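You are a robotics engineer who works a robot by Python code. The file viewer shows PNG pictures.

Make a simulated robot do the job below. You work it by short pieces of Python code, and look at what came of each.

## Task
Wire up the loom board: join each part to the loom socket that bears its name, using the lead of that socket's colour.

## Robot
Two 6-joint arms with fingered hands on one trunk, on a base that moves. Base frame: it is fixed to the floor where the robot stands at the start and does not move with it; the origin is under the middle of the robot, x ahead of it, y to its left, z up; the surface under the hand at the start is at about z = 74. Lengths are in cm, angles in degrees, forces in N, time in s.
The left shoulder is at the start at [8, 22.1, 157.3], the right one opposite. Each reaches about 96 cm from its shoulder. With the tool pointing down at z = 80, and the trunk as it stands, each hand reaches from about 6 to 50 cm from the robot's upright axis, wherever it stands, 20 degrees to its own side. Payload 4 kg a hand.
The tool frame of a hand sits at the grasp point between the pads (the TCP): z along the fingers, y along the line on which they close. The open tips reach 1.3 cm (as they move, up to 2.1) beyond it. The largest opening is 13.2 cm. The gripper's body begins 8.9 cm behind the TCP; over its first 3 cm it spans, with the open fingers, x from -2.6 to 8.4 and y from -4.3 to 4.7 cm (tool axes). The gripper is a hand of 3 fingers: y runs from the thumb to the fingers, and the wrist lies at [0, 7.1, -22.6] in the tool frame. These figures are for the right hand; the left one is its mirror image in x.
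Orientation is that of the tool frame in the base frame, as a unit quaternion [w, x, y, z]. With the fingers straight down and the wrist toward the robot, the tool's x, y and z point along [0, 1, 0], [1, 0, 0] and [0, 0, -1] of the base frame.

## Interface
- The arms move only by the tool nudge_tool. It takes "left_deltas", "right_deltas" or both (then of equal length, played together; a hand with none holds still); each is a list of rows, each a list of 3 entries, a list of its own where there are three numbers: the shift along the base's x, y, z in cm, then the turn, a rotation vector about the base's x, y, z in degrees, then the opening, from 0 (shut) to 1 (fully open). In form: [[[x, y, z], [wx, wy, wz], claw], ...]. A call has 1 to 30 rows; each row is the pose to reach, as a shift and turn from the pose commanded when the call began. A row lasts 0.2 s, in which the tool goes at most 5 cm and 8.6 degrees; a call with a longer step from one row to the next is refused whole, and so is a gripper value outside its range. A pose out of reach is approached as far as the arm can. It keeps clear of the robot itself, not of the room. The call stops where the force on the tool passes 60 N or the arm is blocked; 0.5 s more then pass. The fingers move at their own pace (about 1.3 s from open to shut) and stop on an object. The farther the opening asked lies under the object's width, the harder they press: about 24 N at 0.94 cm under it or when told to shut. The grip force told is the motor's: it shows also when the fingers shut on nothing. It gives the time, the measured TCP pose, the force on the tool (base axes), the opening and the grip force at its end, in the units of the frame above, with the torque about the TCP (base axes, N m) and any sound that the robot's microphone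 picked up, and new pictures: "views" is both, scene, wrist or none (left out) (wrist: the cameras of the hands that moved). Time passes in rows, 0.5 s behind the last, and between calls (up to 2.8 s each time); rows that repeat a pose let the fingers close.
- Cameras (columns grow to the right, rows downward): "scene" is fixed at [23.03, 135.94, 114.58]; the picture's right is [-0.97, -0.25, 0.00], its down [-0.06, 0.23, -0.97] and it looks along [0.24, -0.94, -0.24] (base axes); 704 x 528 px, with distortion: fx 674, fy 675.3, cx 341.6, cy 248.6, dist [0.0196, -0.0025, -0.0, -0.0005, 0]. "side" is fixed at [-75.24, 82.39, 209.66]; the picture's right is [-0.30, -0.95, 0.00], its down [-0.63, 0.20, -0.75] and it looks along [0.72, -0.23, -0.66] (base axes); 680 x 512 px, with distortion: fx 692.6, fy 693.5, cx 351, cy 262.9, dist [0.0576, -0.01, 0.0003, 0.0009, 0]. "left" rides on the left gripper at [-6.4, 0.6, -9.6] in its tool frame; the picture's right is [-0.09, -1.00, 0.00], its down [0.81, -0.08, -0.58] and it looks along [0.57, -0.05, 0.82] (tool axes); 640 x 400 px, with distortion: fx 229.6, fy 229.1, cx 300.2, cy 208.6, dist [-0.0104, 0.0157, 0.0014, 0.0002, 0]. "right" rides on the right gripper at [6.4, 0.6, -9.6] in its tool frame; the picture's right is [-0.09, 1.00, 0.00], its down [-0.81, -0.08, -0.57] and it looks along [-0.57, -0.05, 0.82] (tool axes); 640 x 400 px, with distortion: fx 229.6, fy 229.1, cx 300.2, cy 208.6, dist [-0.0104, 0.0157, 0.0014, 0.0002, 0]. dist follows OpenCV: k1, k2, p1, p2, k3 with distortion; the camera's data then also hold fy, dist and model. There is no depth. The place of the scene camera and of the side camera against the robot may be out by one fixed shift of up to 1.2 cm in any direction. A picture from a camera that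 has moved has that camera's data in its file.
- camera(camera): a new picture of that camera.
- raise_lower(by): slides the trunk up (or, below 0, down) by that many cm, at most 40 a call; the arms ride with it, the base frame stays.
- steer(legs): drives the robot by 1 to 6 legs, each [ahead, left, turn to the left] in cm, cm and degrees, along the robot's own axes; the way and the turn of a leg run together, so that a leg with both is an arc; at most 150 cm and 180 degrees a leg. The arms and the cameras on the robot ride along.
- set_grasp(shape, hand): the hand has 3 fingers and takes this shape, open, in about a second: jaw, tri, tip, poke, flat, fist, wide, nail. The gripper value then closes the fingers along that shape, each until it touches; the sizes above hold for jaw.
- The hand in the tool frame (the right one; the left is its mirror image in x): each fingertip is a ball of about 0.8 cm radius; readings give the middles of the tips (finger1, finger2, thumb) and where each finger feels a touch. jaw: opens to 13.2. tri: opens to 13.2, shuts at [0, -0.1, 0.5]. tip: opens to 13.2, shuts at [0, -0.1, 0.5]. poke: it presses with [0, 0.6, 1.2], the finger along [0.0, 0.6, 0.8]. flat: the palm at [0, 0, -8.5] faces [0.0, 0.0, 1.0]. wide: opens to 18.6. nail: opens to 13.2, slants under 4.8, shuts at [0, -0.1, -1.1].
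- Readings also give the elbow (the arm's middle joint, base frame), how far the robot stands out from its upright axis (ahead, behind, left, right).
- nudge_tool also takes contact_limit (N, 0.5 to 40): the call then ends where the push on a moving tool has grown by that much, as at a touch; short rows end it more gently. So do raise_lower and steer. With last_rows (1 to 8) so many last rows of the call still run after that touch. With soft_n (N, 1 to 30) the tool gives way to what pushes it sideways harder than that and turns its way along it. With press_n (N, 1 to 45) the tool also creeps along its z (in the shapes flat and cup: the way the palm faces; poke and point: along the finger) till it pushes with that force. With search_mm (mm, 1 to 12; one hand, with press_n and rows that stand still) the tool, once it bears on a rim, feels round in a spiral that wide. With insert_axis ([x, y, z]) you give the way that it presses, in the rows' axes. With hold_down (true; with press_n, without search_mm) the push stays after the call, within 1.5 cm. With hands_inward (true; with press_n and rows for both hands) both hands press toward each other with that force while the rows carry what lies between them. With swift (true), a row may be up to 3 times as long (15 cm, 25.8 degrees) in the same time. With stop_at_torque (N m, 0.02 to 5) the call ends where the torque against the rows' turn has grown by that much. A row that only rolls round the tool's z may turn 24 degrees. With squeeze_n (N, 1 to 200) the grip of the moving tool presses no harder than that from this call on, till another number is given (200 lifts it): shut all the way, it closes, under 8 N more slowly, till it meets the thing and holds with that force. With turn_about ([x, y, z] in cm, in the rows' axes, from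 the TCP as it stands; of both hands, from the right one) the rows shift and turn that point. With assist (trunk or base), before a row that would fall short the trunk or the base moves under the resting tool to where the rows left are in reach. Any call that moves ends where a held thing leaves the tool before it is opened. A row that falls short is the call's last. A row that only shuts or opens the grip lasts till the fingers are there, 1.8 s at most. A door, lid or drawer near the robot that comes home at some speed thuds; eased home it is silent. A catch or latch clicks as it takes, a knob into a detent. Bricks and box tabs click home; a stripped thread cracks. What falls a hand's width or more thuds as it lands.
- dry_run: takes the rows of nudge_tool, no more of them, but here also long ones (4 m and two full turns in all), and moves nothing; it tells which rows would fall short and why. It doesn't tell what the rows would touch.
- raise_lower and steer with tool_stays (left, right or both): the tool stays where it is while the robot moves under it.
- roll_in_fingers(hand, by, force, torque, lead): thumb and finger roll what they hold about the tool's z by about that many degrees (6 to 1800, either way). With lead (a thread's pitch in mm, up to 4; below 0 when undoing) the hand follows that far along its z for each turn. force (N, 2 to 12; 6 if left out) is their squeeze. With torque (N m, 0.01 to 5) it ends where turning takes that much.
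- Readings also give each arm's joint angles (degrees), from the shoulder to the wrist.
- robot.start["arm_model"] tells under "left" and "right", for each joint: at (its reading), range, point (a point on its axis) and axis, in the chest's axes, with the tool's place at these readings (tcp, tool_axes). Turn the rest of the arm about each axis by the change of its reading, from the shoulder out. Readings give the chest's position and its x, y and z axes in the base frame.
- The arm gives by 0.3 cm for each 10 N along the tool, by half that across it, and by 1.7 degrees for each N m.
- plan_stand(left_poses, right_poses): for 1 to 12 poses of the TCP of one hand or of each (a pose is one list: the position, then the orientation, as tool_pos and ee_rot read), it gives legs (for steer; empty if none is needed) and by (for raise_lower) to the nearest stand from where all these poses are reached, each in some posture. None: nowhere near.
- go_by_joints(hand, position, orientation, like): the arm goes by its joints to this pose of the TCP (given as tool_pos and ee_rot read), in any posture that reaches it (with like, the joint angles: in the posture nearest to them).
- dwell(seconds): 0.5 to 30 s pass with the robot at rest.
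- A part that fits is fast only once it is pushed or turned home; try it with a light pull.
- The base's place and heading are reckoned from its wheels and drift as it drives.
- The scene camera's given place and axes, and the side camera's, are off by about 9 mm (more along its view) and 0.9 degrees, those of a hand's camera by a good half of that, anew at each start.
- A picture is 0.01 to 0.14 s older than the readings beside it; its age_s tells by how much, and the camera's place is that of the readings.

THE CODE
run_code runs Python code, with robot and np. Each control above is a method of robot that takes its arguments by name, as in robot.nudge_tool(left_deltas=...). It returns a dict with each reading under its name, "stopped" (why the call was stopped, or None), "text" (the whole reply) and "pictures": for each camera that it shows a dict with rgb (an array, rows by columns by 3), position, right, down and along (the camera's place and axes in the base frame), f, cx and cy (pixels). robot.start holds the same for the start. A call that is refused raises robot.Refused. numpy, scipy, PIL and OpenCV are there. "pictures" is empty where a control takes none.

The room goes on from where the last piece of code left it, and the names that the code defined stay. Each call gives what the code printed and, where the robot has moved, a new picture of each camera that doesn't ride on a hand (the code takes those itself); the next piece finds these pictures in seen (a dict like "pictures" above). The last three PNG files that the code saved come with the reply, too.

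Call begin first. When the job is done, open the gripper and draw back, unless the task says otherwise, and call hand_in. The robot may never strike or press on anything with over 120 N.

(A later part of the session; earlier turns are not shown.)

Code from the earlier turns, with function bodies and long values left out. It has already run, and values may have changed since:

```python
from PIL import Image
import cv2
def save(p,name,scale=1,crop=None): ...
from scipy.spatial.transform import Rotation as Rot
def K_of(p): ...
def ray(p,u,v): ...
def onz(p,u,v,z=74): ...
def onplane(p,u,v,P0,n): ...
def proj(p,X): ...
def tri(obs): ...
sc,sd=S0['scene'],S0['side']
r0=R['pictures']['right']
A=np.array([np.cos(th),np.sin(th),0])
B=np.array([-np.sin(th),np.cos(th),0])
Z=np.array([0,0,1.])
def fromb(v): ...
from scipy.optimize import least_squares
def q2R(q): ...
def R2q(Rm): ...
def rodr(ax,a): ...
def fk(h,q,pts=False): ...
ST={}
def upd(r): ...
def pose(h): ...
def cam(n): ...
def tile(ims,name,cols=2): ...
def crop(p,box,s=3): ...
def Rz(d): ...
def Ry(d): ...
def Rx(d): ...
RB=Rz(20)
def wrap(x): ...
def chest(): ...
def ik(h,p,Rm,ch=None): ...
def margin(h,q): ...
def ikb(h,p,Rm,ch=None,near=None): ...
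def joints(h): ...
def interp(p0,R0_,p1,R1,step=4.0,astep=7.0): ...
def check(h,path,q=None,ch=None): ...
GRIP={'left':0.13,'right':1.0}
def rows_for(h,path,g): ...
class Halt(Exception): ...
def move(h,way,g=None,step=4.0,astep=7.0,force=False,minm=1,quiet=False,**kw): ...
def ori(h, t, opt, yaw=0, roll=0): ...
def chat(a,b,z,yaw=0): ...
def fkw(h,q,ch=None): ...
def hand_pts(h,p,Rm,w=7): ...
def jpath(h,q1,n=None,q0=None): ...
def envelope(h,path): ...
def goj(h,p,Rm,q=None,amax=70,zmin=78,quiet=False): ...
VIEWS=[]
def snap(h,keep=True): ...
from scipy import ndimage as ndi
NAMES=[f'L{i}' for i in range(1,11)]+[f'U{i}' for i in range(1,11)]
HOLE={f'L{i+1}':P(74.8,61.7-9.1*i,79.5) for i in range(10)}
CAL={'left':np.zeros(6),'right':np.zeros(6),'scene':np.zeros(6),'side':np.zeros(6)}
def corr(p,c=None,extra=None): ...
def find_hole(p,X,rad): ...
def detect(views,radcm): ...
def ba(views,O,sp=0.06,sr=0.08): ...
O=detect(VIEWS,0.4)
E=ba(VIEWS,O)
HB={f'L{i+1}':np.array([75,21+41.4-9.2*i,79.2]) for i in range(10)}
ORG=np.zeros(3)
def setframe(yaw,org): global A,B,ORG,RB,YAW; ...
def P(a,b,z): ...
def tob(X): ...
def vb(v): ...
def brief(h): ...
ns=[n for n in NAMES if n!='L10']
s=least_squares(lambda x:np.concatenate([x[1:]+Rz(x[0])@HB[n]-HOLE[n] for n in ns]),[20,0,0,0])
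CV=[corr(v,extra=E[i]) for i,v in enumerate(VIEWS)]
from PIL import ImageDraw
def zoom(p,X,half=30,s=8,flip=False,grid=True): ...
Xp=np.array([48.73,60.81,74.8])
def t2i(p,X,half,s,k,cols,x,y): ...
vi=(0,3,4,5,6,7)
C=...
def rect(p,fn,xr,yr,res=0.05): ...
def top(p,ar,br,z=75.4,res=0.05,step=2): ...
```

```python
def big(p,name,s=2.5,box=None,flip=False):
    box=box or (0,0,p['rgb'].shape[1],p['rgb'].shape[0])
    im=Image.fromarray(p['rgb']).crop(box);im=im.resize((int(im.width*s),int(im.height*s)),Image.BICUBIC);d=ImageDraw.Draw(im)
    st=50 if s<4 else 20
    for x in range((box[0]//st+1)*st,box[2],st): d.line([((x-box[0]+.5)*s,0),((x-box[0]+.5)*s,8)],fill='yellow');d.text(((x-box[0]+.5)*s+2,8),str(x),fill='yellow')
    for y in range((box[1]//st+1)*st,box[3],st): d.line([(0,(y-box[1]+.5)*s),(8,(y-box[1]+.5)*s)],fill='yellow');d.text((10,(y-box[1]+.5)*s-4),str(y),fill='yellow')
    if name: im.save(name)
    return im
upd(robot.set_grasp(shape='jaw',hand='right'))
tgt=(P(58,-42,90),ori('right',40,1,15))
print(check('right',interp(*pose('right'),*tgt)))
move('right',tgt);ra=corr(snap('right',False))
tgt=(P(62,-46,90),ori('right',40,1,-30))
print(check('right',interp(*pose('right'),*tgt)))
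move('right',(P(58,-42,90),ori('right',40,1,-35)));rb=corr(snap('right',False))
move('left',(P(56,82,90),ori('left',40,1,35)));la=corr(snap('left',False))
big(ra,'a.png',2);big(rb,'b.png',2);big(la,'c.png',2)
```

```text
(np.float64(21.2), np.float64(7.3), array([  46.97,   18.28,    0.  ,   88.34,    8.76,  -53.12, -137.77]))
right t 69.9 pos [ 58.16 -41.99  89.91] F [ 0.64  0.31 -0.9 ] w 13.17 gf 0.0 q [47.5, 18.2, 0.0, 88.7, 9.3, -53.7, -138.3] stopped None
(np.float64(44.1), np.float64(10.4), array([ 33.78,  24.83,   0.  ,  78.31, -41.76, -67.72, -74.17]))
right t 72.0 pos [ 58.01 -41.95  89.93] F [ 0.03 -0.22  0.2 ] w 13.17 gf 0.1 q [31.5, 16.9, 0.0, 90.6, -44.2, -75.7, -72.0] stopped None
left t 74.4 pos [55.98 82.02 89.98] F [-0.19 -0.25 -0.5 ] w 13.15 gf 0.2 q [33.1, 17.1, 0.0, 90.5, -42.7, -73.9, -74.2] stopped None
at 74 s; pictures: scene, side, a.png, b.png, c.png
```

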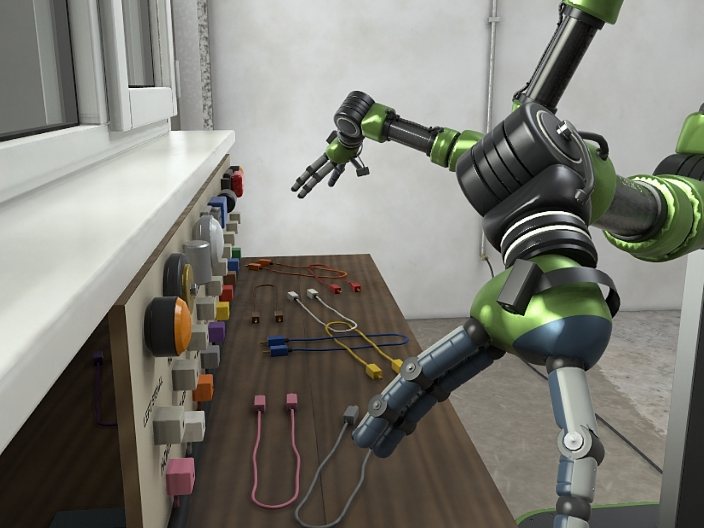

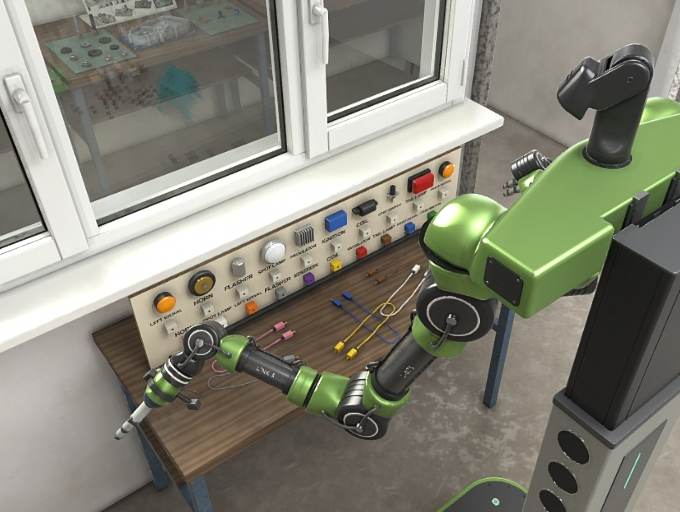

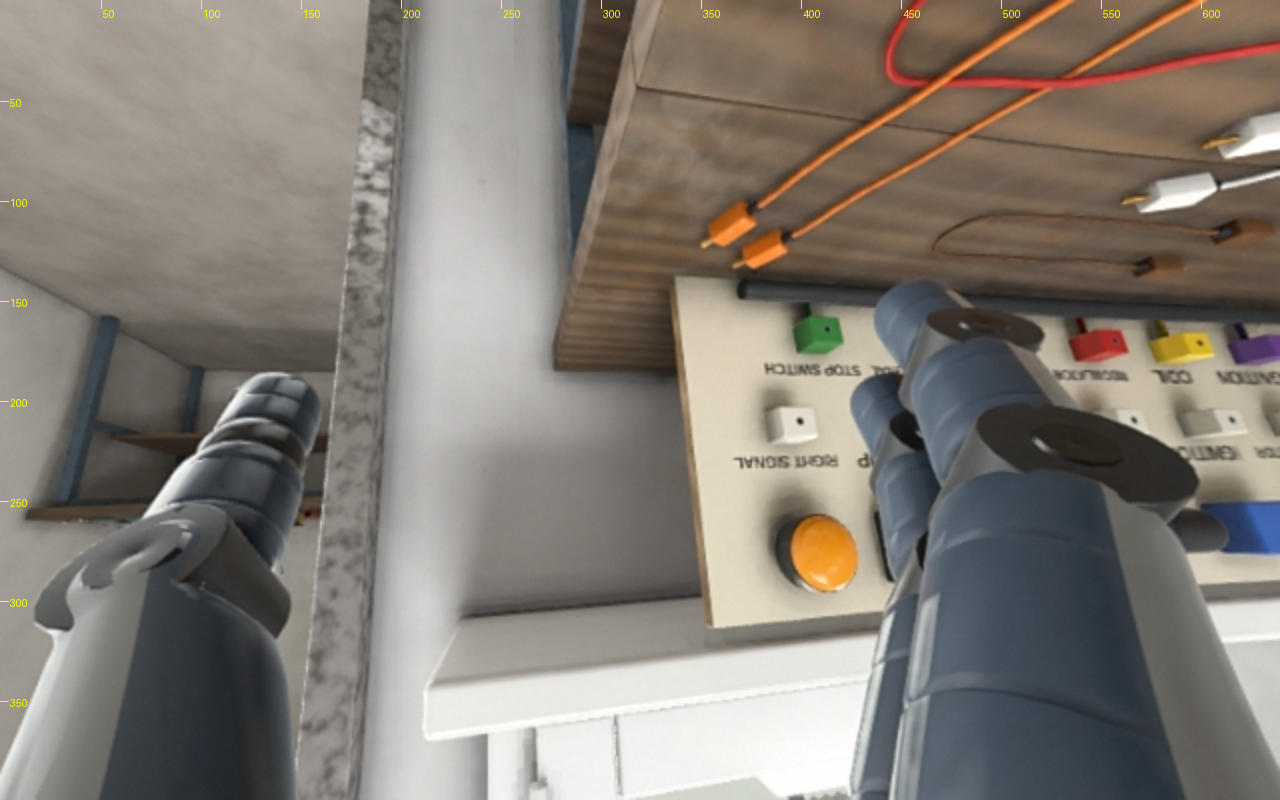

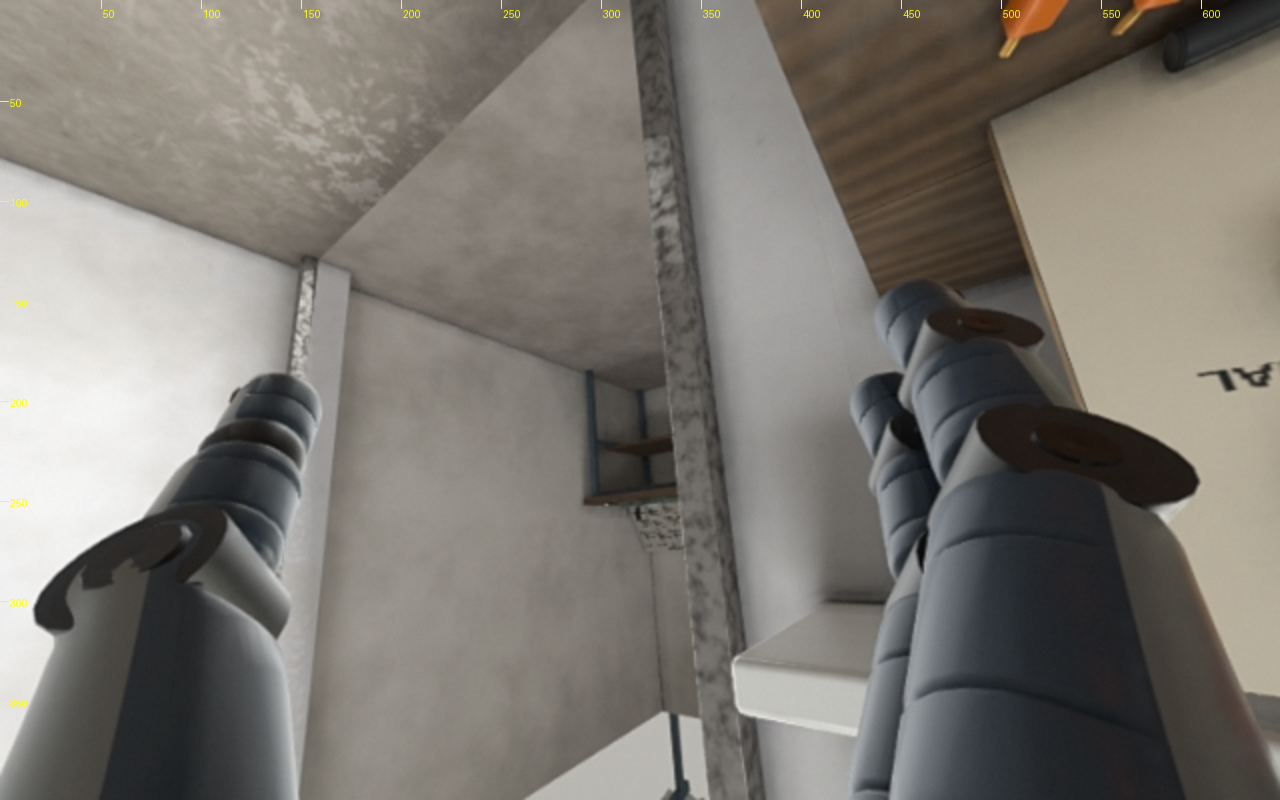

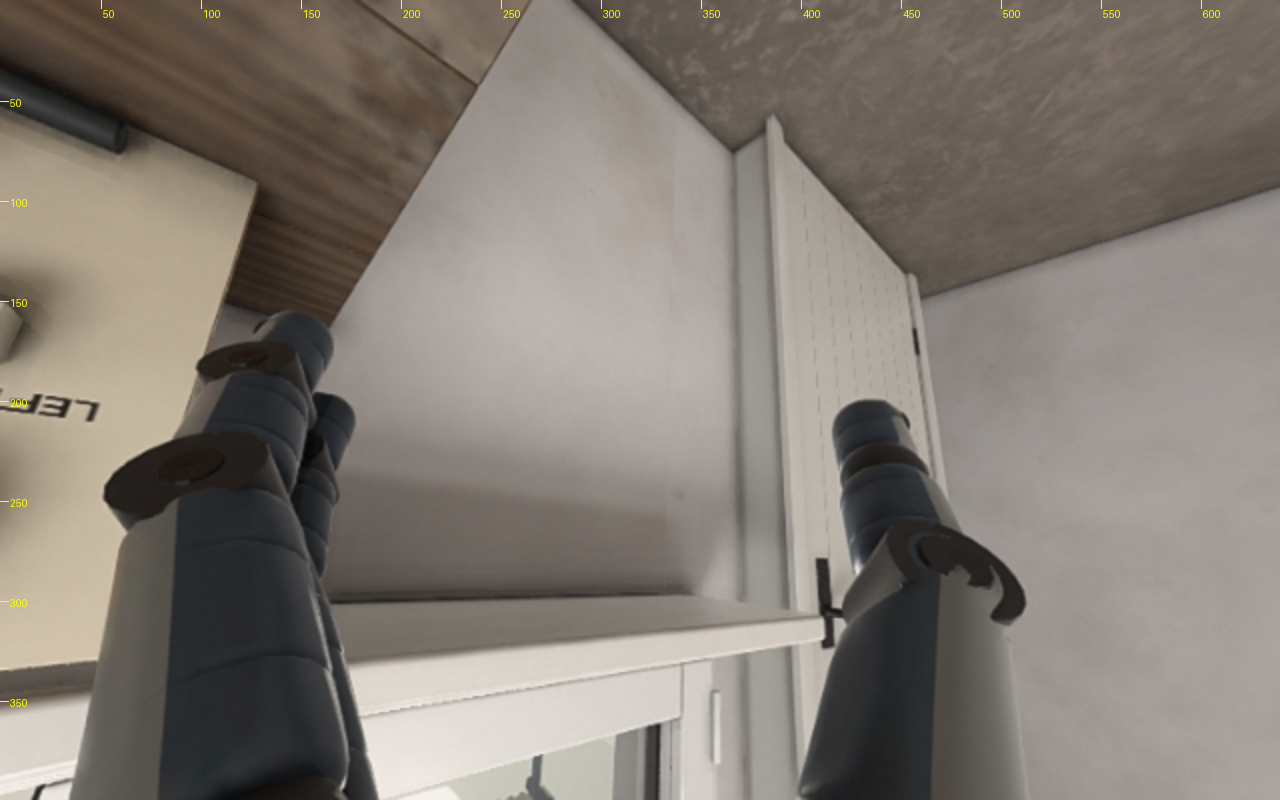

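```python
def T2(*obs):
    X,e=tri([(p,u/2-.25,v/2-.25) for p,u,v in obs]);return tob(X),e
sc['hand']='scene';sd['hand']='side'
print('sill top front right',T2((ra,425,738),(rb,736,715),(sd,1007,234),(sc,470,262)))
print('sill bot front right',T2((ra,427,683),(rb,733,657)))
print('sill bot back right',T2((ra,463,617),(rb,826,603)))
print('board top right',tob(onplane(ra,711/2,627/2,P(77,0,0),A)),'bottom',tob(onplane(ra,676/2,277/2,P(77,0,0),A)),'left',tob(onplane(la,258/2,183/2,P(77,0,0),A)))
print('bench back right',tob(onz(ra,555/2,369/2,74.05)),tob(onz(rb,1030/2,275/2,74.05)), 'left edge',tob(onz(la,533/2,0,74.05)),tob(onz(la,340/2,310/2,74.05)))
print('wall end mark',T2((ra,362,100),(rb,645,137)),T2((ra,392,103),(rb,670,137)))
print('floor right',[tob(onz(rb,u/2,v/2,0)) for u,v in [(319,259),(350,271),(0,158),(590,0),(590,371)]])
print('floor left',[tob(onz(la,u/2,v/2,0)) for u,v in [(570,0),(735,153),(772,115),(920,296),(1280,188)]])
print('sill left',tob(onz(la,700/2,596/2,99.5)),tob(onz(la,822/2,640/2,103.3)))
print('bench front',tob(onz(sd,174,478)),tob(onz(sd,545,257)),tob(onz(sc,370,254)),tob(onz(sc,520,527)))
print('purple',tob(onz(sc,98,357,74.7)),tob(onz(sc,98,424,74.2)),tob(onz(sc,117,425,74.2)),'block',tob(onz(sc,57,512,74)))
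```

```text
sill top front right (array([ 78.93, -48.38, 103.3 ]), [0.37, 0.47, 0.37, 0.78])
sill bot front right (array([ 77.58, -47.84, 100.28]), [0.03, 0.03])
sill bot back right (array([ 98.67, -47.62, 100.09]), [0.11, 0.11])
board top right [ 77.   -31.06  98.92] bottom [ 77.   -30.81  74.35] left [77.   72.92 74.32]
bench back right [ 97.81 -37.75  74.06] [ 99.55 -27.8   74.06] left edge [58.58 79.96 74.06] [91.76 79.83 74.06]
wall end mark (array([ 95.85, -60.11,  40.57]), [0.16, 0.16]) (array([ 95.58, -56.58,  42.04]), [0.75, 0.75])
floor right [array([  99.73, -186.02,    0.01]), array([ 109.45, -185.93,    0.01]), array([  38.61, -196.32,    0.01]), array([ 99.82, -70.56,   0.01]), array([ 246.44, -192.02,    0.01])]
floor left [array([ 99.52, 104.14,   0.01]), array([ 98.92, 153.09,   0.01]), array([ 87.6 , 150.37,   0.01]), array([ 90.71, 253.8 ,   0.01]), array([ 21.46, 256.43,   0.01])]
sill left [ 91.82 131.39  99.51] [ 78.06 138.77 103.31]
bench front [46.75 82.21 74.01] [ 47.28 -39.3   74.01] [ 47.17 -36.22  74.01] [45.89 66.22 74.01]
purple [95.33 23.64 74.71] [90.28 43.29 74.21] [87.94 43.74 74.21] block [89.76 60.16 74.01]
at 74 s; pictures: none, as the robot has not moved
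```

```python
print('floor cable',[tob(onz(sc,u,v,0.5)) for u,v in [(502,335),(540,372),(600,412),(632,445),(660,470)]])
print('stool',[tob(onz(r0,u/2,v/2,0)) for u,v in [(120,380),(205,392),(80,560),(290,715),(880,578),(175,300)]])
# base outline from the first right-hand picture (base then at the origin)
for z in (20,25,30): print(z,[onz(r0,u/2,v/2,z) for u,v in [(432,250),(405,160),(340,10),(380,310),(230,322),(8,30)]], 'side', onz(sd,484,493,z),onz(r0,297/2,68/2,z))
move('left',(P(48,48,96),ori('left',40,1,0)))
move('right',(P(42,-42,96),ori('right',30,1,-80)));rc=corr(snap('right',False))
big(rc,'a.png',2)
move('right',(P(48,-8,96),ori('right',40,1,0)))
print(ST['stands out'])
```

```text
floor cable [array([ -31.14, -165.52,    0.51]), array([ -33.63, -124.62,    0.51]), array([-42.36, -90.2 ,   0.51]), array([-42.51, -67.96,   0.51]), array([-43.72, -53.55,   0.51])]
stool [array([-87.99, -15.37,   0.01]), array([-70.99, -27.44,   0.01]), array([-172.77,  -59.69,    0.01]), array([-204.21, -187.49,    0.01]), array([  90.86, -194.54,    0.01]), array([-54.44,  -5.9 ,   0.01])]
20 [array([ 23.62, -12.38,  20.  ]), array([23.58,  2.54, 20.  ]), array([20.79, 21.65, 20.  ]), array([  9.56, -22.97,  20.  ]), array([-21.98, -22.64,  20.  ]), array([-26.55,  22.03,  20.  ])] side [19.37 10.38 20.  ] [11.43 15.87 20.  ]
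25 [array([ 25.53, -11.21,  25.  ]), array([25.49,  2.87, 25.  ]), array([22.86, 20.89, 25.  ]), array([ 12.26, -21.2 ,  25.  ]), array([-17.5 , -20.89,  25.  ]), array([-21.81,  21.25,  25.  ])] side [16.88 12.28 25.  ] [14.03 15.45 25.  ]
30 [array([ 27.44, -10.03,  30.  ]), array([27.4,  3.2, 30. ]), array([24.93, 20.14, 30.  ]), array([ 14.96, -19.43,  30.  ]), array([-13.01, -19.13,  30.  ]), array([-17.06,  20.48,  30.  ])] side [14.38 14.18 30.  ] [16.63 15.02 30.  ]
left t 77.0 pos [48.09 47.85 96.14] F [0.76 0.05 0.2 ] w 13.15 gf 0.0 q [-0.8, -14.1, 0.0, 136.6, -40.1, -84.1, -85.0] stopped None
Traceback (most recent call last):
  File "code19", line 7, in <module>
    move('right',(P(42,-42,96),ori('right',30,1,-80)));rc=corr(snap('right',False))
    ~~~~^^^^^^^^^^^^^^^^^^^^^^^^^^^^^^^^^^^^^^^^^^^^^^
  File "code7", line 70, in move
    if (m<minm or j>45) and not force: raise Halt(f'path bad: margin {m} jump {j} q {q}')
                                       ^^^^^^^^^^^^^^^^^^^^^^^^^^^^^^^^^^^^^^^^^^^^^^^^^^
Halt: path bad: margin -5.7 jump 7.1 q [  34.79   18.61    0.    102.42  -57.02 -120.66  -63.92]
at 77 s; pictures: scene, side
```

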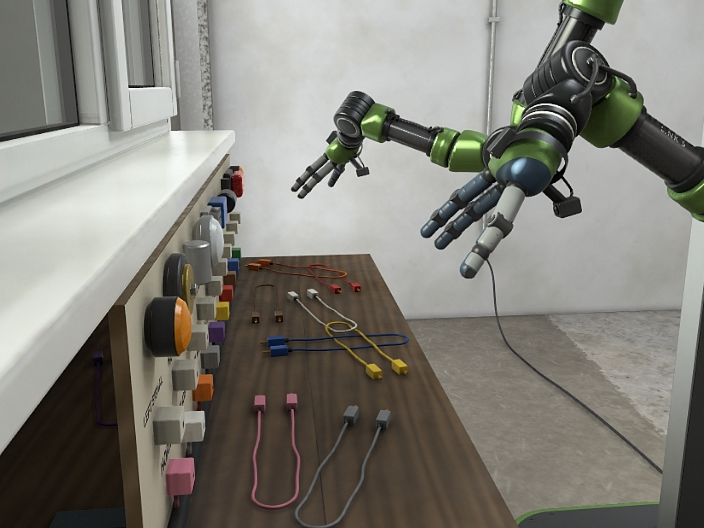

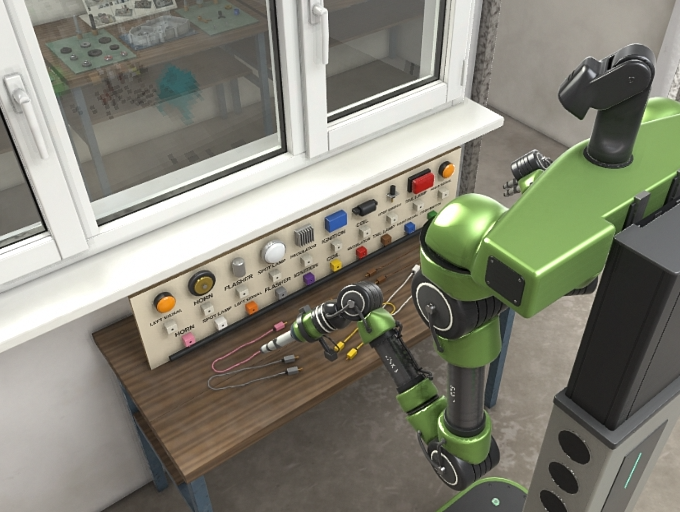

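```python
DIM=dict(L=2.6,W=1.3,H=1.25,pin=1.2,pr=0.2,boot=0.7,br=0.33)
def fproj(p,W):
    D=np.atleast_2d(W)-p['position'];z=D@p['along'];x=D@p['right']/z;y=D@p['down']/z
    k1,k2,p1,p2,k3=p['dist'];r2=x*x+y*y;f=1+k1*r2+k2*r2*r2
    return np.stack([p['f']*(x*f+2*p1*x*y+p2*(r2+2*x*x))+p['cx'],p['fy']*(y*f+p1*(r2+2*y*y)+2*p2*x*y)+p['cy']],1)
def hit_box(o,X,hs):
    # segment o->X (plug axes) passes through the box before reaching X
    d=X-o;d=np.where(np.abs(d)<1e-9,1e-9,d);t1=(-hs-o)/d;t2=(hs-o)/d
    tn=np.minimum(t1,t2).max(1);tf=np.maximum(t1,t2).min(1);return (tn<tf)&(tn<0.995)
def plug_samples(o,D=None,n=9):
    # o: camera in plug axes (x toward the pin). gives points, tangents, weights
    D=D or DIM;hs=np.array([D['L'],D['W'],D['H']])/2;Pn=[];Tn=[];Wn=[]
    for ax in range(3):
        j,k=[i for i in range(3) if i!=ax]
        for sj in(-1,1):
            for sk in(-1,1):
                vj=sj*o[j]>hs[j];vk=sk*o[k]>hs[k]
                if not(vj or vk): continue
                m=n if ax==0 else max(4,n*2//3)
                for s in np.linspace(-0.78,0.78,m):
                    x=np.zeros(3);x[ax]=s*hs[ax];x[j]=sj*hs[j];x[k]=sk*hs[k]
                    Pn.append(x);Tn.append(np.eye(3)[ax]);Wn.append(0.4 if (vj and vk) else 1.0)
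    nb=len(Pn)
    side=np.cross([1,0,0],o);side/=np.linalg.norm(side)
    for x0,x1,r in((hs[0]+0.15,hs[0]+D['pin']-0.2,D['pr']),(-hs[0]-0.15,-hs[0]-D['boot']+0.15,D['br'])):
        for x in np.linspace(x0,x1,4 if x0>0 else 2):
            for sg in(-1,1): Pn.append(np.array([x,0,0])+sg*r*side);Tn.append(np.array([1.,0,0]));Wn.append(0.7 if x0>0 else 0.3)
    Pn,Tn,Wn=np.array(Pn),np.array(Tn),np.array(Wn)
    ok=np.ones(len(Pn),bool);ok[nb:]=~hit_box(o,Pn[nb:],hs)
    return Pn[ok],Tn[ok],Wn[ok]
def prep(p):
    if 'lab' not in p:
        p['lab']=ndi.gaussian_filter(cv2.cvtColor(p['rgb'].astype('f4')/255,cv2.COLOR_RGB2LAB),(0.6,0.6,0))
    return p['lab']
def edge_search(p,uv,nrm,rng):
    lab=prep(p);s=np.arange(-rng-0.75,rng+0.76,0.25)
    U=uv[:,None,0]+nrm[:,None,0]*s;V=uv[:,None,1]+nrm[:,None,1]*s
    pr=cv2.remap(lab,U.astype('f4'),V.astype('f4'),cv2.INTER_CUBIC,borderMode=cv2.BORDER_REPLICATE)
    g=np.linalg.norm(pr[:,4:]-pr[:,:-4],axis=2);s2=s[2:-2]
    loc=np.zeros_like(g,bool);loc[:,1:-1]=(g[:,1:-1]>=g[:,:-2])&(g[:,1:-1]>=g[:,2:])
    sc_=np.where(loc,np.sqrt(g)*np.exp(-0.5*(s2/(rng*0.9))**2),0);k=sc_.argmax(1);i=np.arange(len(k));k=np.clip(k,1,g.shape[1]-2)
    den=g[i,k-1]-2*g[i,k]+g[i,k+1];dx=np.where(den<-1e-6,0.5*(g[i,k-1]-g[i,k+1])/np.minimum(den,-1e-6),0)
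    return s2[k]+0.25*np.clip(dx,-1,1),np.where(sc_[i,k]>0,g[i,k],0)
def fit_plug(views,c,Rp,free=(0,1,5),rngs=(4,3,2,1.5,1.5),prior=None,dims=False):
    # pose change: shift in the plug's own axes (0..2) and turn about them (3..5, degrees)
    c=np.array(c,float);c0,R00=c.copy(),Rp.copy();D=dict(DIM);free=list(free)
    for rng in rngs:
        obs=[]
        for p in views:
            o=Rp.T@(p['position']-c);Pn,Tn,Wn=plug_samples(o,D)
            Wd=c+Pn@Rp.T;uv=fproj(p,Wd);tg=fproj(p,c+(Pn+0.01*Tn)@Rp.T)-uv;tg/=np.linalg.norm(tg,axis=1)[:,None]+1e-12
            nr=np.stack([-tg[:,1],tg[:,0]],1);H_,W_=p['rgb'].shape[:2]
            ok=(uv[:,0]>3)&(uv[:,0]<W_-4)&(uv[:,1]>3)&(uv[:,1]<H_-4)&((Wd-p['position'])@p['along']>2)
            if p.get('mask') is not None:
                ok&=~p['mask'][np.clip(uv[:,1].round().astype(int),0,H_-1),np.clip(uv[:,0].round().astype(int),0,W_-1)]
            if p.get('occ') is not None: ok&=~p['occ'](Wd)
            if ok.sum()<3: continue
            d,g=edge_search(p,uv[ok],nr[ok],rng)
            obs.append((p,Pn[ok],uv[ok]+nr[ok]*d[:,None],nr[ok],Wn[ok]*np.clip(g/6,0,1)))
        hs0=np.array([D['L'],D['W'],D['H']])/2
        def app(x):
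            f=np.zeros(6);f[free]=x[:len(free)];return c+Rp@f[:3],Rp@Rot.from_rotvec(np.radians(f[3:])).as_matrix()
        def res(x):
            c2,R2=app(x);out=[]
            for p,Pn,t,nr,w in obs:
                Q=Pn
                if dims:
                    isb=np.all(np.abs(Pn)<=hs0+1e-6,axis=1);Q=np.where(isb[:,None],Pn*(1+x[-3:]),Pn)
                out.append(((fproj(p,c2+Q@R2.T)-t)*nr).sum(1)*w/0.3)
            return np.concatenate(out)
        def res2(x):
            r=res(x);r=np.sign(r)*1.5*np.sqrt(np.log1p((r/1.5)**2))
            c2,R2=app(x);dv=np.concatenate([R00.T@(c2-c0),np.degrees(Rot.from_matrix(R00.T@R2).as_rotvec())])
            return np.concatenate([r,dv/(np.array(prior) if prior is not None else np.array([2,2,2,40,40,40]))])
        s=least_squares(res2,np.zeros(len(free)+3*dims),x_scale=[1 if f<3 else 30 for f in free]+[1]*(3*dims),diff_step=None)
        r=res(s.x);c,Rp=app(s.x)
        if dims:
            for k,kk in enumerate('LWH'): D[kk]*=1+s.x[-3+k]
    w=np.concatenate([o[4] for o in obs]);q=float(((np.abs(r)<1.7*np.maximum(w,1e-3))*w).sum()/len(w))
    try: sd_=np.sqrt(np.diag(np.linalg.inv(s.jac.T@s.jac)))
    except Exception: sd_=None
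    return dict(c=c,R=Rp,q=round(q,2),n=len(w),D=D,sd=sd_)
def plug_ypr(Rp):
    e=Rot.from_matrix(RB.T@Rp).as_euler('ZYX',degrees=True);return np.array([e[0],-e[1],e[2]])  # yaw, pin up, roll
def draw_plug(p,c,Rp,half=40,s=6,extra=None):
    im=zoom(p,c,half,s);x0,y0,_=im.info['o'];d=ImageDraw.Draw(im)
    Pn,Tn,Wn=plug_samples(Rp.T@(p['position']-c),n=15)
    for u,v in fproj(p,c+Pn@Rp.T):
        x,y=(u-x0+.5)*s,(v-y0+.5)*s;d.ellipse([x-1.2,y-1.2,x+1.2,y+1.2],fill='cyan')
    for X in [c+Rp[:,0]*(DIM['L']/2+DIM['pin'])]+(extra or []):
        u,v=fproj(p,X)[0];x,y=(u-x0+.5)*s,(v-y0+.5)*s;d.line([x-5,y,x+5,y],fill='lime');d.line([x,y-5,x,y+5],fill='lime')
    return im
vs=[CV[i] for i in (0,2,3,4,5,6,7,8)]
f=fit_plug(vs,P(65.75,39.85,74.68),RB@Rz(-90),free=range(6),dims=True)
print(tob(f['c']),plug_ypr(f['R']),f['q'],f['D'],f['sd'])
f2=fit_plug(vs,P(69.7,39.85,74.68),RB@Rz(-90),free=range(6),dims=True)
print(tob(f2['c']),plug_ypr(f2['R']),f2['q'],f2['D'])
tile([draw_plug(v,f['c'],f['R']) for v in vs[:6]],'a.png',3)
```

```text
[65.75 39.83 74.65] [-90.17   0.55   2.89] 0.6 {'L': np.float64(2.5210216469265982), 'W': np.float64(1.237501753051973), 'H': np.float64(1.1737571611026028), 'pin': 1.2, 'pr': 0.2, 'boot': 0.7, 'br': 0.33} [0.   0.   0.01 0.46 0.29 0.24 0.   0.01 0.01]
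[69.74 39.83 74.66] [-90.02   0.79   4.06] 0.61 {'L': np.float64(2.529086202924342), 'W': np.float64(1.2321808965620646), 'H': np.float64(1.1617713876027271), 'pin': 1.2, 'pr': 0.2, 'boot': 0.7, 'br': 0.33}
at 77 s; pictures: a.png
```

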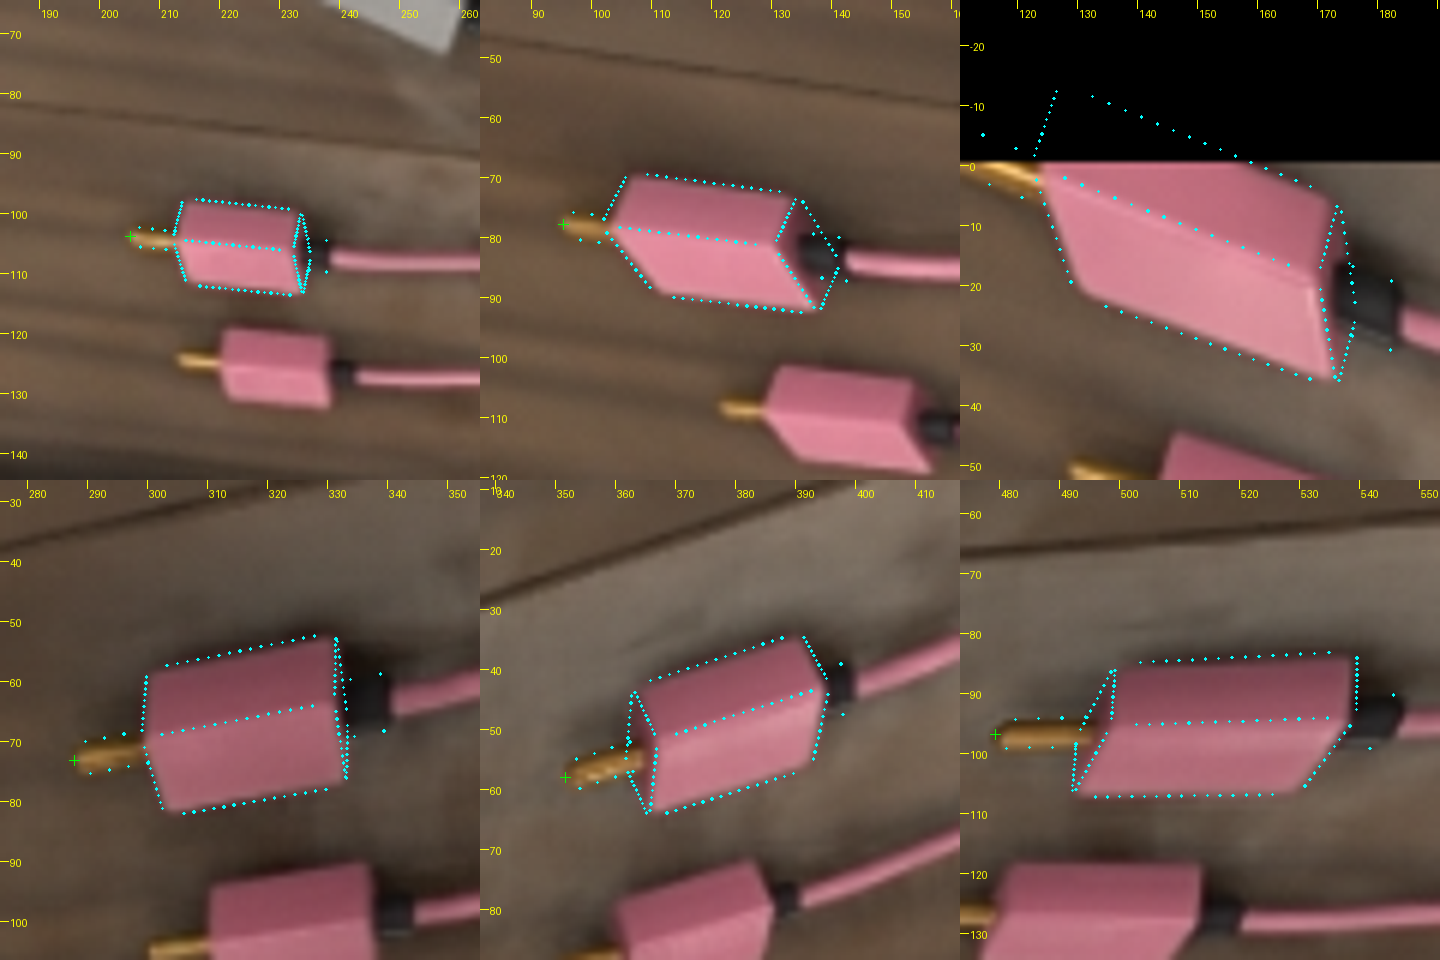

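```python
DIM.update(L=2.54,W=1.23,H=1.2,pin=1.23,pr=0.18)
ZB=74.0;ZP=74.65
def grasp_pose(h,c,yaw,t=15,s=0.8,r=5,yo=0,dz=0.0,opt=1):
    sg=(-1 if h=='left' else 1)*(1 if opt==1 else -1)   # side of the two fingers (+1: left of the plug)
    Rm=ori(h,t,opt,yaw+sg*yo,sg*r)
    u=RB@Rz(yaw)[:,0]
    tips=np.array([[1.2,1.45,0.47],[-1.2,1.45,0.47],[0,-1.45,0.45]])@Rm.T
    M=np.array(c,float)-s*u;p=M-0.46*Rm[:,2]
    p[2]=ORG[2]+ZB+0.85+dz-tips[:,2].min()
    return p,Rm
def W2G(w): return float(np.clip(w/13.2,0,1))
def grip(h,w,n=1,**kw):
    GRIP[h]=W2G(w);r=upd(robot.nudge_tool(**{h+'_deltas':[[[0,0,0],[0,0,0],GRIP[h]]]*n},**kw));return r
move('right',(P(50,-8,96),ori('right',40,1,0)))
upd(robot.set_grasp(shape='tip',hand='left'))
c=f['c'].copy()
gp,gR=grasp_pose('left',c,-90,t=15,s=0.8,r=5,yo=0)
print(tob(gp),ikb('left',gp,gR,near=joints('left')),check('left',interp(*pose('left'),gp+8*Z,gR)))
print(envelope('left',[(gp,gR)]))
```

```text
right t 79.4 pos [50.16 -8.06 96.03] F [-0.74 -0.59  0.2 ] w 13.17 gf 0.0 q [-4.3, -11.2, 0.0, 134.2, -43.5, -87.6, -82.1] stopped None
[65.79 40.75 75.49] (array([   5.32,   25.17,    0.  ,   61.96, -161.3 ,   53.74,   -6.68]), np.float64(2.704380949555002)) (np.float64(-6.1), np.float64(353.4), array([  5.32,  24.6 ,   0.  ,  76.22,  16.34, -66.8 , 178.06]))
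{'hand_amax': np.float64(73.6), 'hand_zmin': np.float64(73.8), 'b': (np.float64(38.2), np.float64(52.0)), 'wr_amax': np.float64(60.6), 'wr_zmin': np.float64(97.8)}
at 80 s; pictures: scene, side
```

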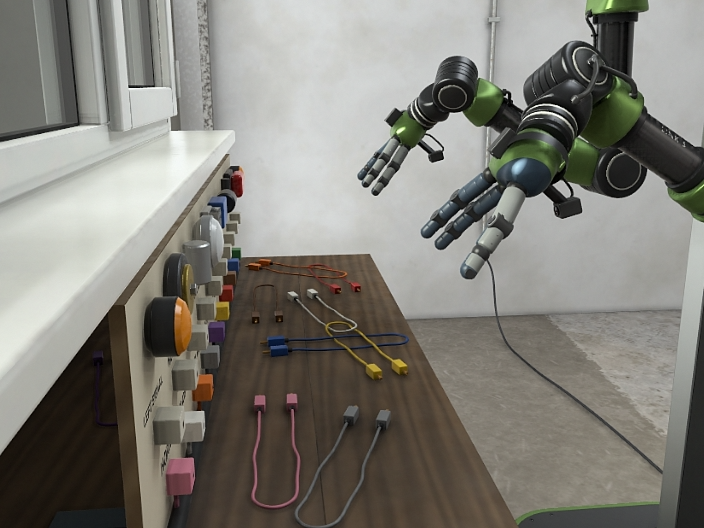

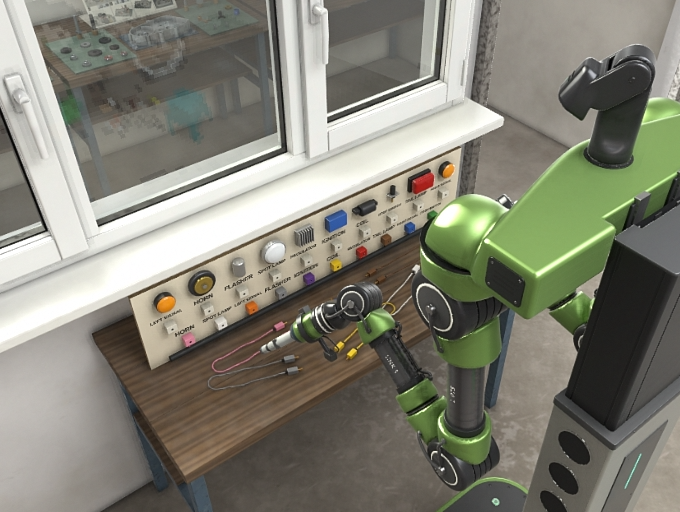

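```python
def look(h,wait=True):
    if wait: upd(robot.dwell(seconds=0.5))
    return corr(snap(h,False))
def register(views,rads=(1.5,0.5),verbose=True,names=None):
    y0,o0=YAW,ORG.copy();piv=P(75,tob(chest()[0])[1],0)
    for rad in rads:
        O=[]
        for v in views:
            for n in (names or NAMES):
                if n in FILLED: continue
                d=(HOLE[n]-v['position'])@v['along']
                f_=find_hole(v,HOLE[n],max(2.5,rad*230/max(d,5)))
                if f_: O.append((v,n,np.array(f_)))
        if len(O)<3: print('register: too few holes',len(O));return None
        def tf(x): return YAW+x[0],piv+Rz(x[0])@(ORG-piv)+x[1:]
        def res(x):
            yw,og=tf(x);Rm=Rz(yw)
            return np.concatenate([(fproj(v,og+Rm@HB[n])[0]-uv)/0.3 for v,n,uv in O]+[[x[0]/2,x[1]/2,x[2]/2,(og[2]+0.01)/0.08]])
        s=least_squares(res,np.zeros(4),loss='soft_l1');s=least_squares(res,s.x,loss='cauchy')
        setframe(*tf(s.x));rr=np.linalg.norm(s.fun[:-4].reshape(-1,2),axis=1)*0.3
    sh=vb(P(*((piv-o0)@Rz(y0)))-piv)
    if verbose: print('register: n',len(O),'med px',np.median(rr).round(2),'inl',int((rr<0.8).sum()),'dyaw',round(YAW-y0,2),'shift',sh,'ORGz',ORG[2].round(2))
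    return len(O)
FILLED=set()
def basepose():
    x,y,hd=ST['robot x, y, heading'];p=tob([x,y,0]);return p[0],p[1],hd-YAW
def drive(a=None,b=None,hd=0,**kw):
    a0,b0,h0=basepose();a=a0 if a is None else a;b=b0 if b is None else b
    d=Rz(-h0)@np.array([a-a0,b-b0,0]);legs=[]
    if np.hypot(d[0],d[1])>0.3: legs.append([float(d[0]),float(d[1]),0.])
    if abs(wrap(hd-h0))>1.5: legs.append([0.,0.,float(wrap(hd-h0))])
    if legs:
        r=upd(robot.steer(legs=legs,**kw));print('base',np.round(basepose(),1),r['stopped'])
def trunk(z,**kw):
    d=z-ST['chest position'][2]
    while abs(d)>0.3:
        st=float(np.clip(d,-40,40));r=upd(robot.raise_lower(by=st,**kw));d-=st
        if r['stopped']: print('trunk stopped',r['stopped']);break
cB=tob(c)
drive(4,47)
vl,vr=look('left'),look('right',False)
register([vl,vr])
tile([vl['rgb'][::-1,::-1],vr['rgb'][::-1,::-1]],'a.png')
c=P(*cB);gp,gR=grasp_pose('left',c,-90,t=15,s=0.8,r=5,yo=0)
print(tob(gp),ikb('left',gp,gR,near=joints('left')),check('left',interp(*pose('left'),gp+8*Z,gR)))
```

```text
base [ 3.9 46.1  0.8] None
register: n 23 med px 0.27 inl 20 dyaw -0.06 shift [-0.26 -0.85  0.02] ORGz 0.01
[65.79 40.75 75.49] (array([ -25.37,   26.49,    0.  ,   60.04,   -4.36,  -49.14, -147.87]), np.float64(24.125414389830013)) (np.float64(12.9), np.float64(8.6), array([ -25.38,   25.76,    0.  ,   74.55,   -3.7 ,  -62.9 , -149.03]))
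at 83 s; pictures: scene, side, a.png
```

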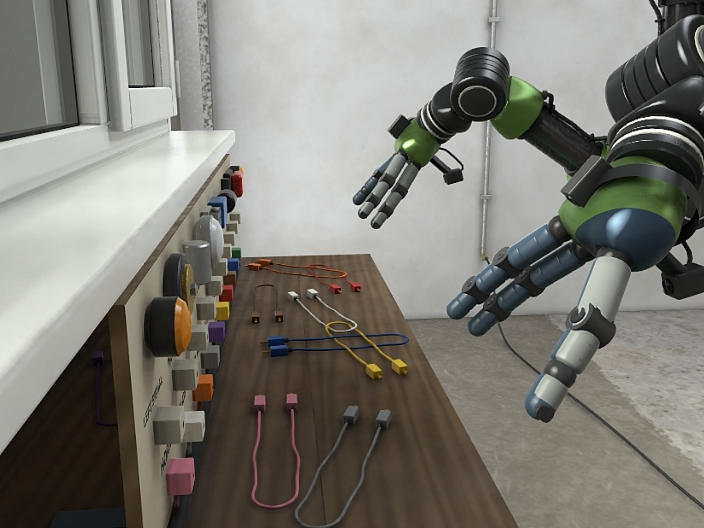

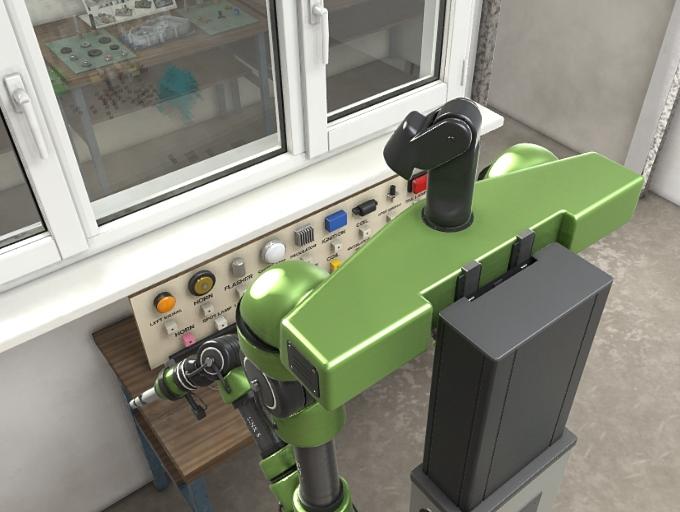

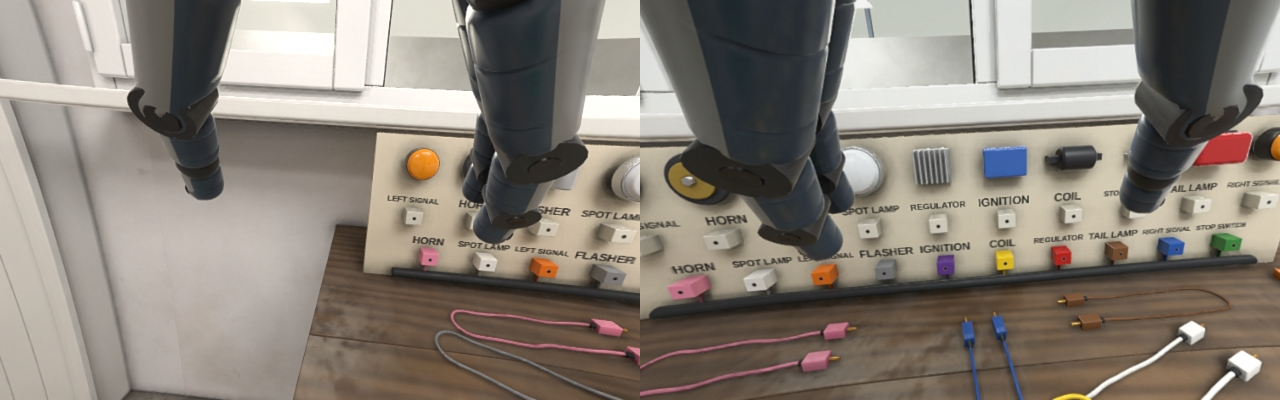

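```python
def finger_occ(h,p_,Rm,tips,mar=0.12):
    # rough occluder: capsules from the tips up to the knuckles, tool axes
    segs=[]
    for i,t_ in enumerate(np.array(tips)):
        sg=np.sign(t_[1])
        if i<2: k1=t_+np.array([0,sg*1.7,-1.6]);k2=t_+np.array([0,sg*2.8,-4.6])
        else: k1=t_+np.array([0,sg*1.3,-2.0]);k2=t_+np.array([0,sg*3.0,-4.3])
        segs+=[(t_,k1,0.82),(k1,k2,0.95)]
    pts=np.array([a+(b-a)*s for a,b,r in segs for s in np.linspace(0,1,7)])@Rm.T+p_;rad=np.array([r for a,b,r in segs for s in range(7)])+mar
    return pts,rad
def with_occ(v,hands):
    PR=[finger_occ(h,*pose(h),ST[h+'_fingertips']) for h in hands];pts=np.vstack([a for a,b in PR]);rad=np.concatenate([b for a,b in PR]);o=v['position']
    def occ(W):
        d=W-o;Ld=np.linalg.norm(d,axis=1);d=d/Ld[:,None];tt=np.minimum((pts-o)@d.T,Ld[None])
        dist=np.linalg.norm((pts-o)[:,None]-tt[...,None]*d[None],axis=2);return (dist<rad[:,None]).any(0)
    v=dict(v);v['occ']=occ;return v
grip('left',2.4)
move('left',[(P(58,50,90),ori('left',25,1,-45)),(gp+3.5*Z,gR)])
vl=with_occ(look('left'),['left']);vr=look('right',False)
f=fit_plug([vl],c,RB@Rz(-90));print(tob(f['c']),plug_ypr(f['R']),f['q'])
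f2=fit_plug([vr],c,RB@Rz(-90));print(tob(f2['c']),plug_ypr(f2['R']),f2['q'])
tile([draw_plug(vl,f['c'],f['R'],60,5),draw_plug(vr,f2['c'],f2['R'],60,5)],'a.png')
```

```text
left t 89.4 pos [65.63 40.62 78.83] F [ 0.92 -0.11  0.4 ] w 2.37 gf 0.0 q [-25.7, 25.0, 0.0, 68.4, -3.9, -56.1, -148.3] stopped None
[65.92 40.07 74.65] [-90.09  -0.     0.  ] 0.43
[65.75 39.8  74.65] [-89.46  -0.     0.  ] 0.6
at 90 s; pictures: scene, side, a.png
```

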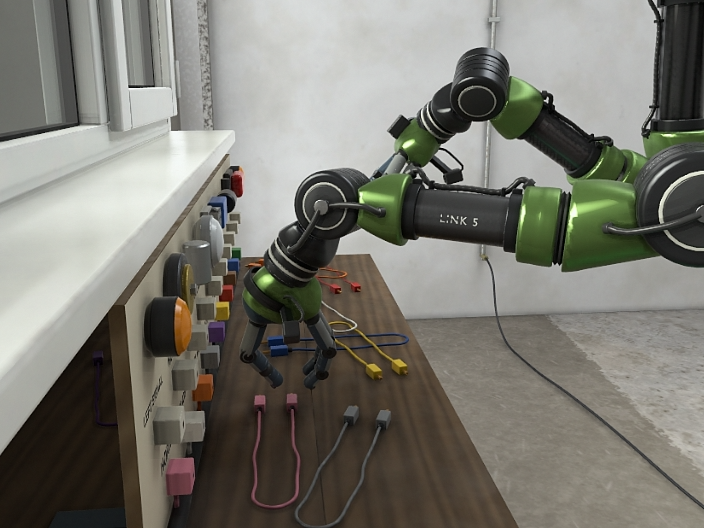

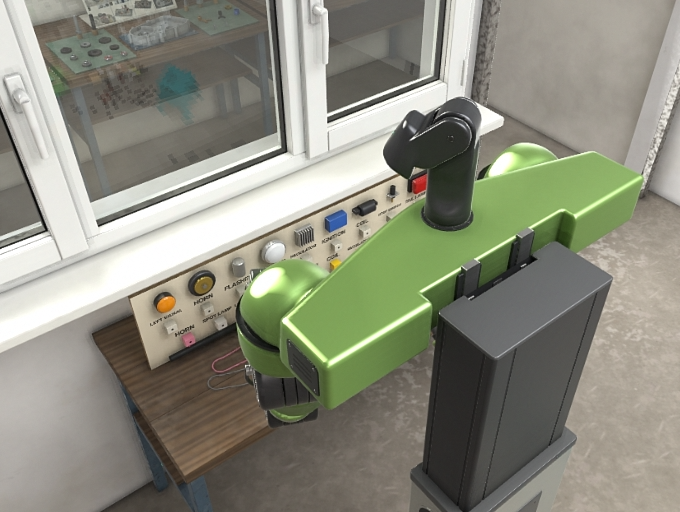

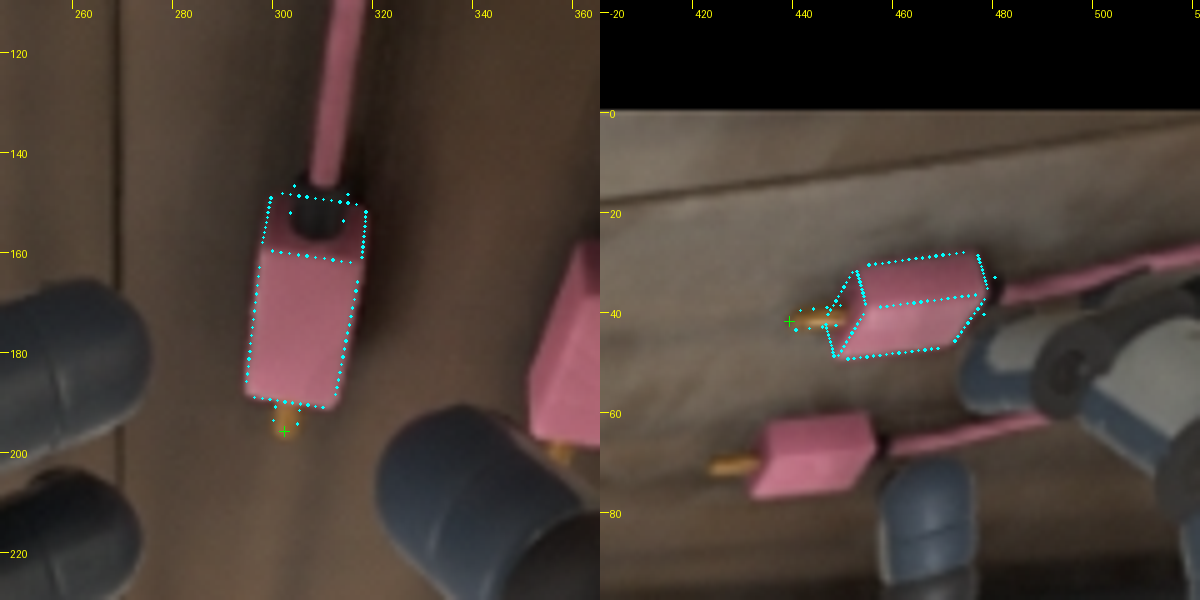

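```python
f3=fit_plug([vl],f['c'],f['R'],free=(0,1,2,5));print(tob(f3['c']),f3['q'])
def rel(h,dp=(0,0,0),n=1,g=None,rv=(0,0,0),quiet=False,**kw):
    if g is not None: GRIP[h]=g
    d=RB@np.array(dp,float);w=RB@np.array(rv,float)
    r=upd(robot.nudge_tool(**{h+'_deltas':[[[float(x) for x in d*k/n],[float(x) for x in w*k/n],float(GRIP[h])] for k in range(1,n+1)]},**kw))
    if not quiet: brief(h)
    return r
c=(f['c']+P(*cB))/2
gp,gR=grasp_pose('left',c,-90,t=15,s=0.8,r=5,yo=0)
move('left',(gp+0.8*Z,gR),step=1.5)
r=move('left',(gp-0.5*Z,gR),step=0.1,contact_limit=2.5)
print(r['text'][:900]);print(tob(gp))
vl=look('left');vr=look('right',False)
tile([zoom(vl,c,60,5),zoom(vr,c,60,5)],'a.png')
```

```text
[65.93 40.66 75.26] 0.66
left t 90.9 pos [66.04 41.04 76.34] F [-0.6  -0.21  0.7 ] w 2.37 gf 0.1 q [-25.5, 25.8, 0.0, 62.9, -4.6, -51.3, -148.0] stopped None
STOPPED stopped in row 10 (left hand): the force on the tool changed by as much as was asked; the commanded pose now lies on the row's line, as far along as the tool got
left t 93.5 pos [65.97 40.89 75.8 ] F [-0.16  0.16  0.1 ] w 2.37 gf 0.1 q [-25.8, 25.8, 0.0, 61.9, -4.9, -50.3, -147.5] stopped stopped in row 10 (left hand): the force on the tool changed by as much as was asked; the commanded pose now lies on the row's line, as far along as the tool got
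t: 93.5
left_tool_pos: [48.17, 60.26, 75.81]
left_ee_rot: [0.108, 0.811, -0.569, 0.081]
left_force: [-0.2, 0.1, 0.1]
left_wrist_torque: [0.03, -0.01, -0.01]
left_width: 2.37
left_gripper_force: 0.1
left_shape: tip
left_fingertips: [[-1.29, 1.99, 0.46], [1.21, 2.01, 0.49], [0.01, -2.16, 0.39]]
left_touch: [-, -, [-0.46, -2.24, 1.48]]
left_joint angles: [-25.8, 25.8, 0.0, 61.9, -4.9, -50.3, -147.5]
left_elbow: [6.92, 67.12, 103.35]
right_tool_pos: [43.94, 36.98, 96.03]
right_ee_rot: [0.337, -0.157, 0.927, 0.057]
right_force: [0.1, 0.0, 0.2]
right_wrist_torque: [0.0, -0.02, 0.02]
right_width: 13.17
right_gripper_force: 0.0
right_shape: jaw
right_fingertips: [[1.22, 7.44, 0.52], [-1.13, 7.36, 0.44], [-0.02, -7.5, 0.41]]
right_joint angles: [-4.3, -11.3, 0.0, 134.4, -43.4, -87.7, -82.2]
right_elbow: [-0.27, 25.75, 98.19]
left joints allow a turn about the tool's z of: [10.0, -80.0]
trunk trav
[65.87 40.87 75.49]
at 94 s; pictures: scene, side, a.png
```

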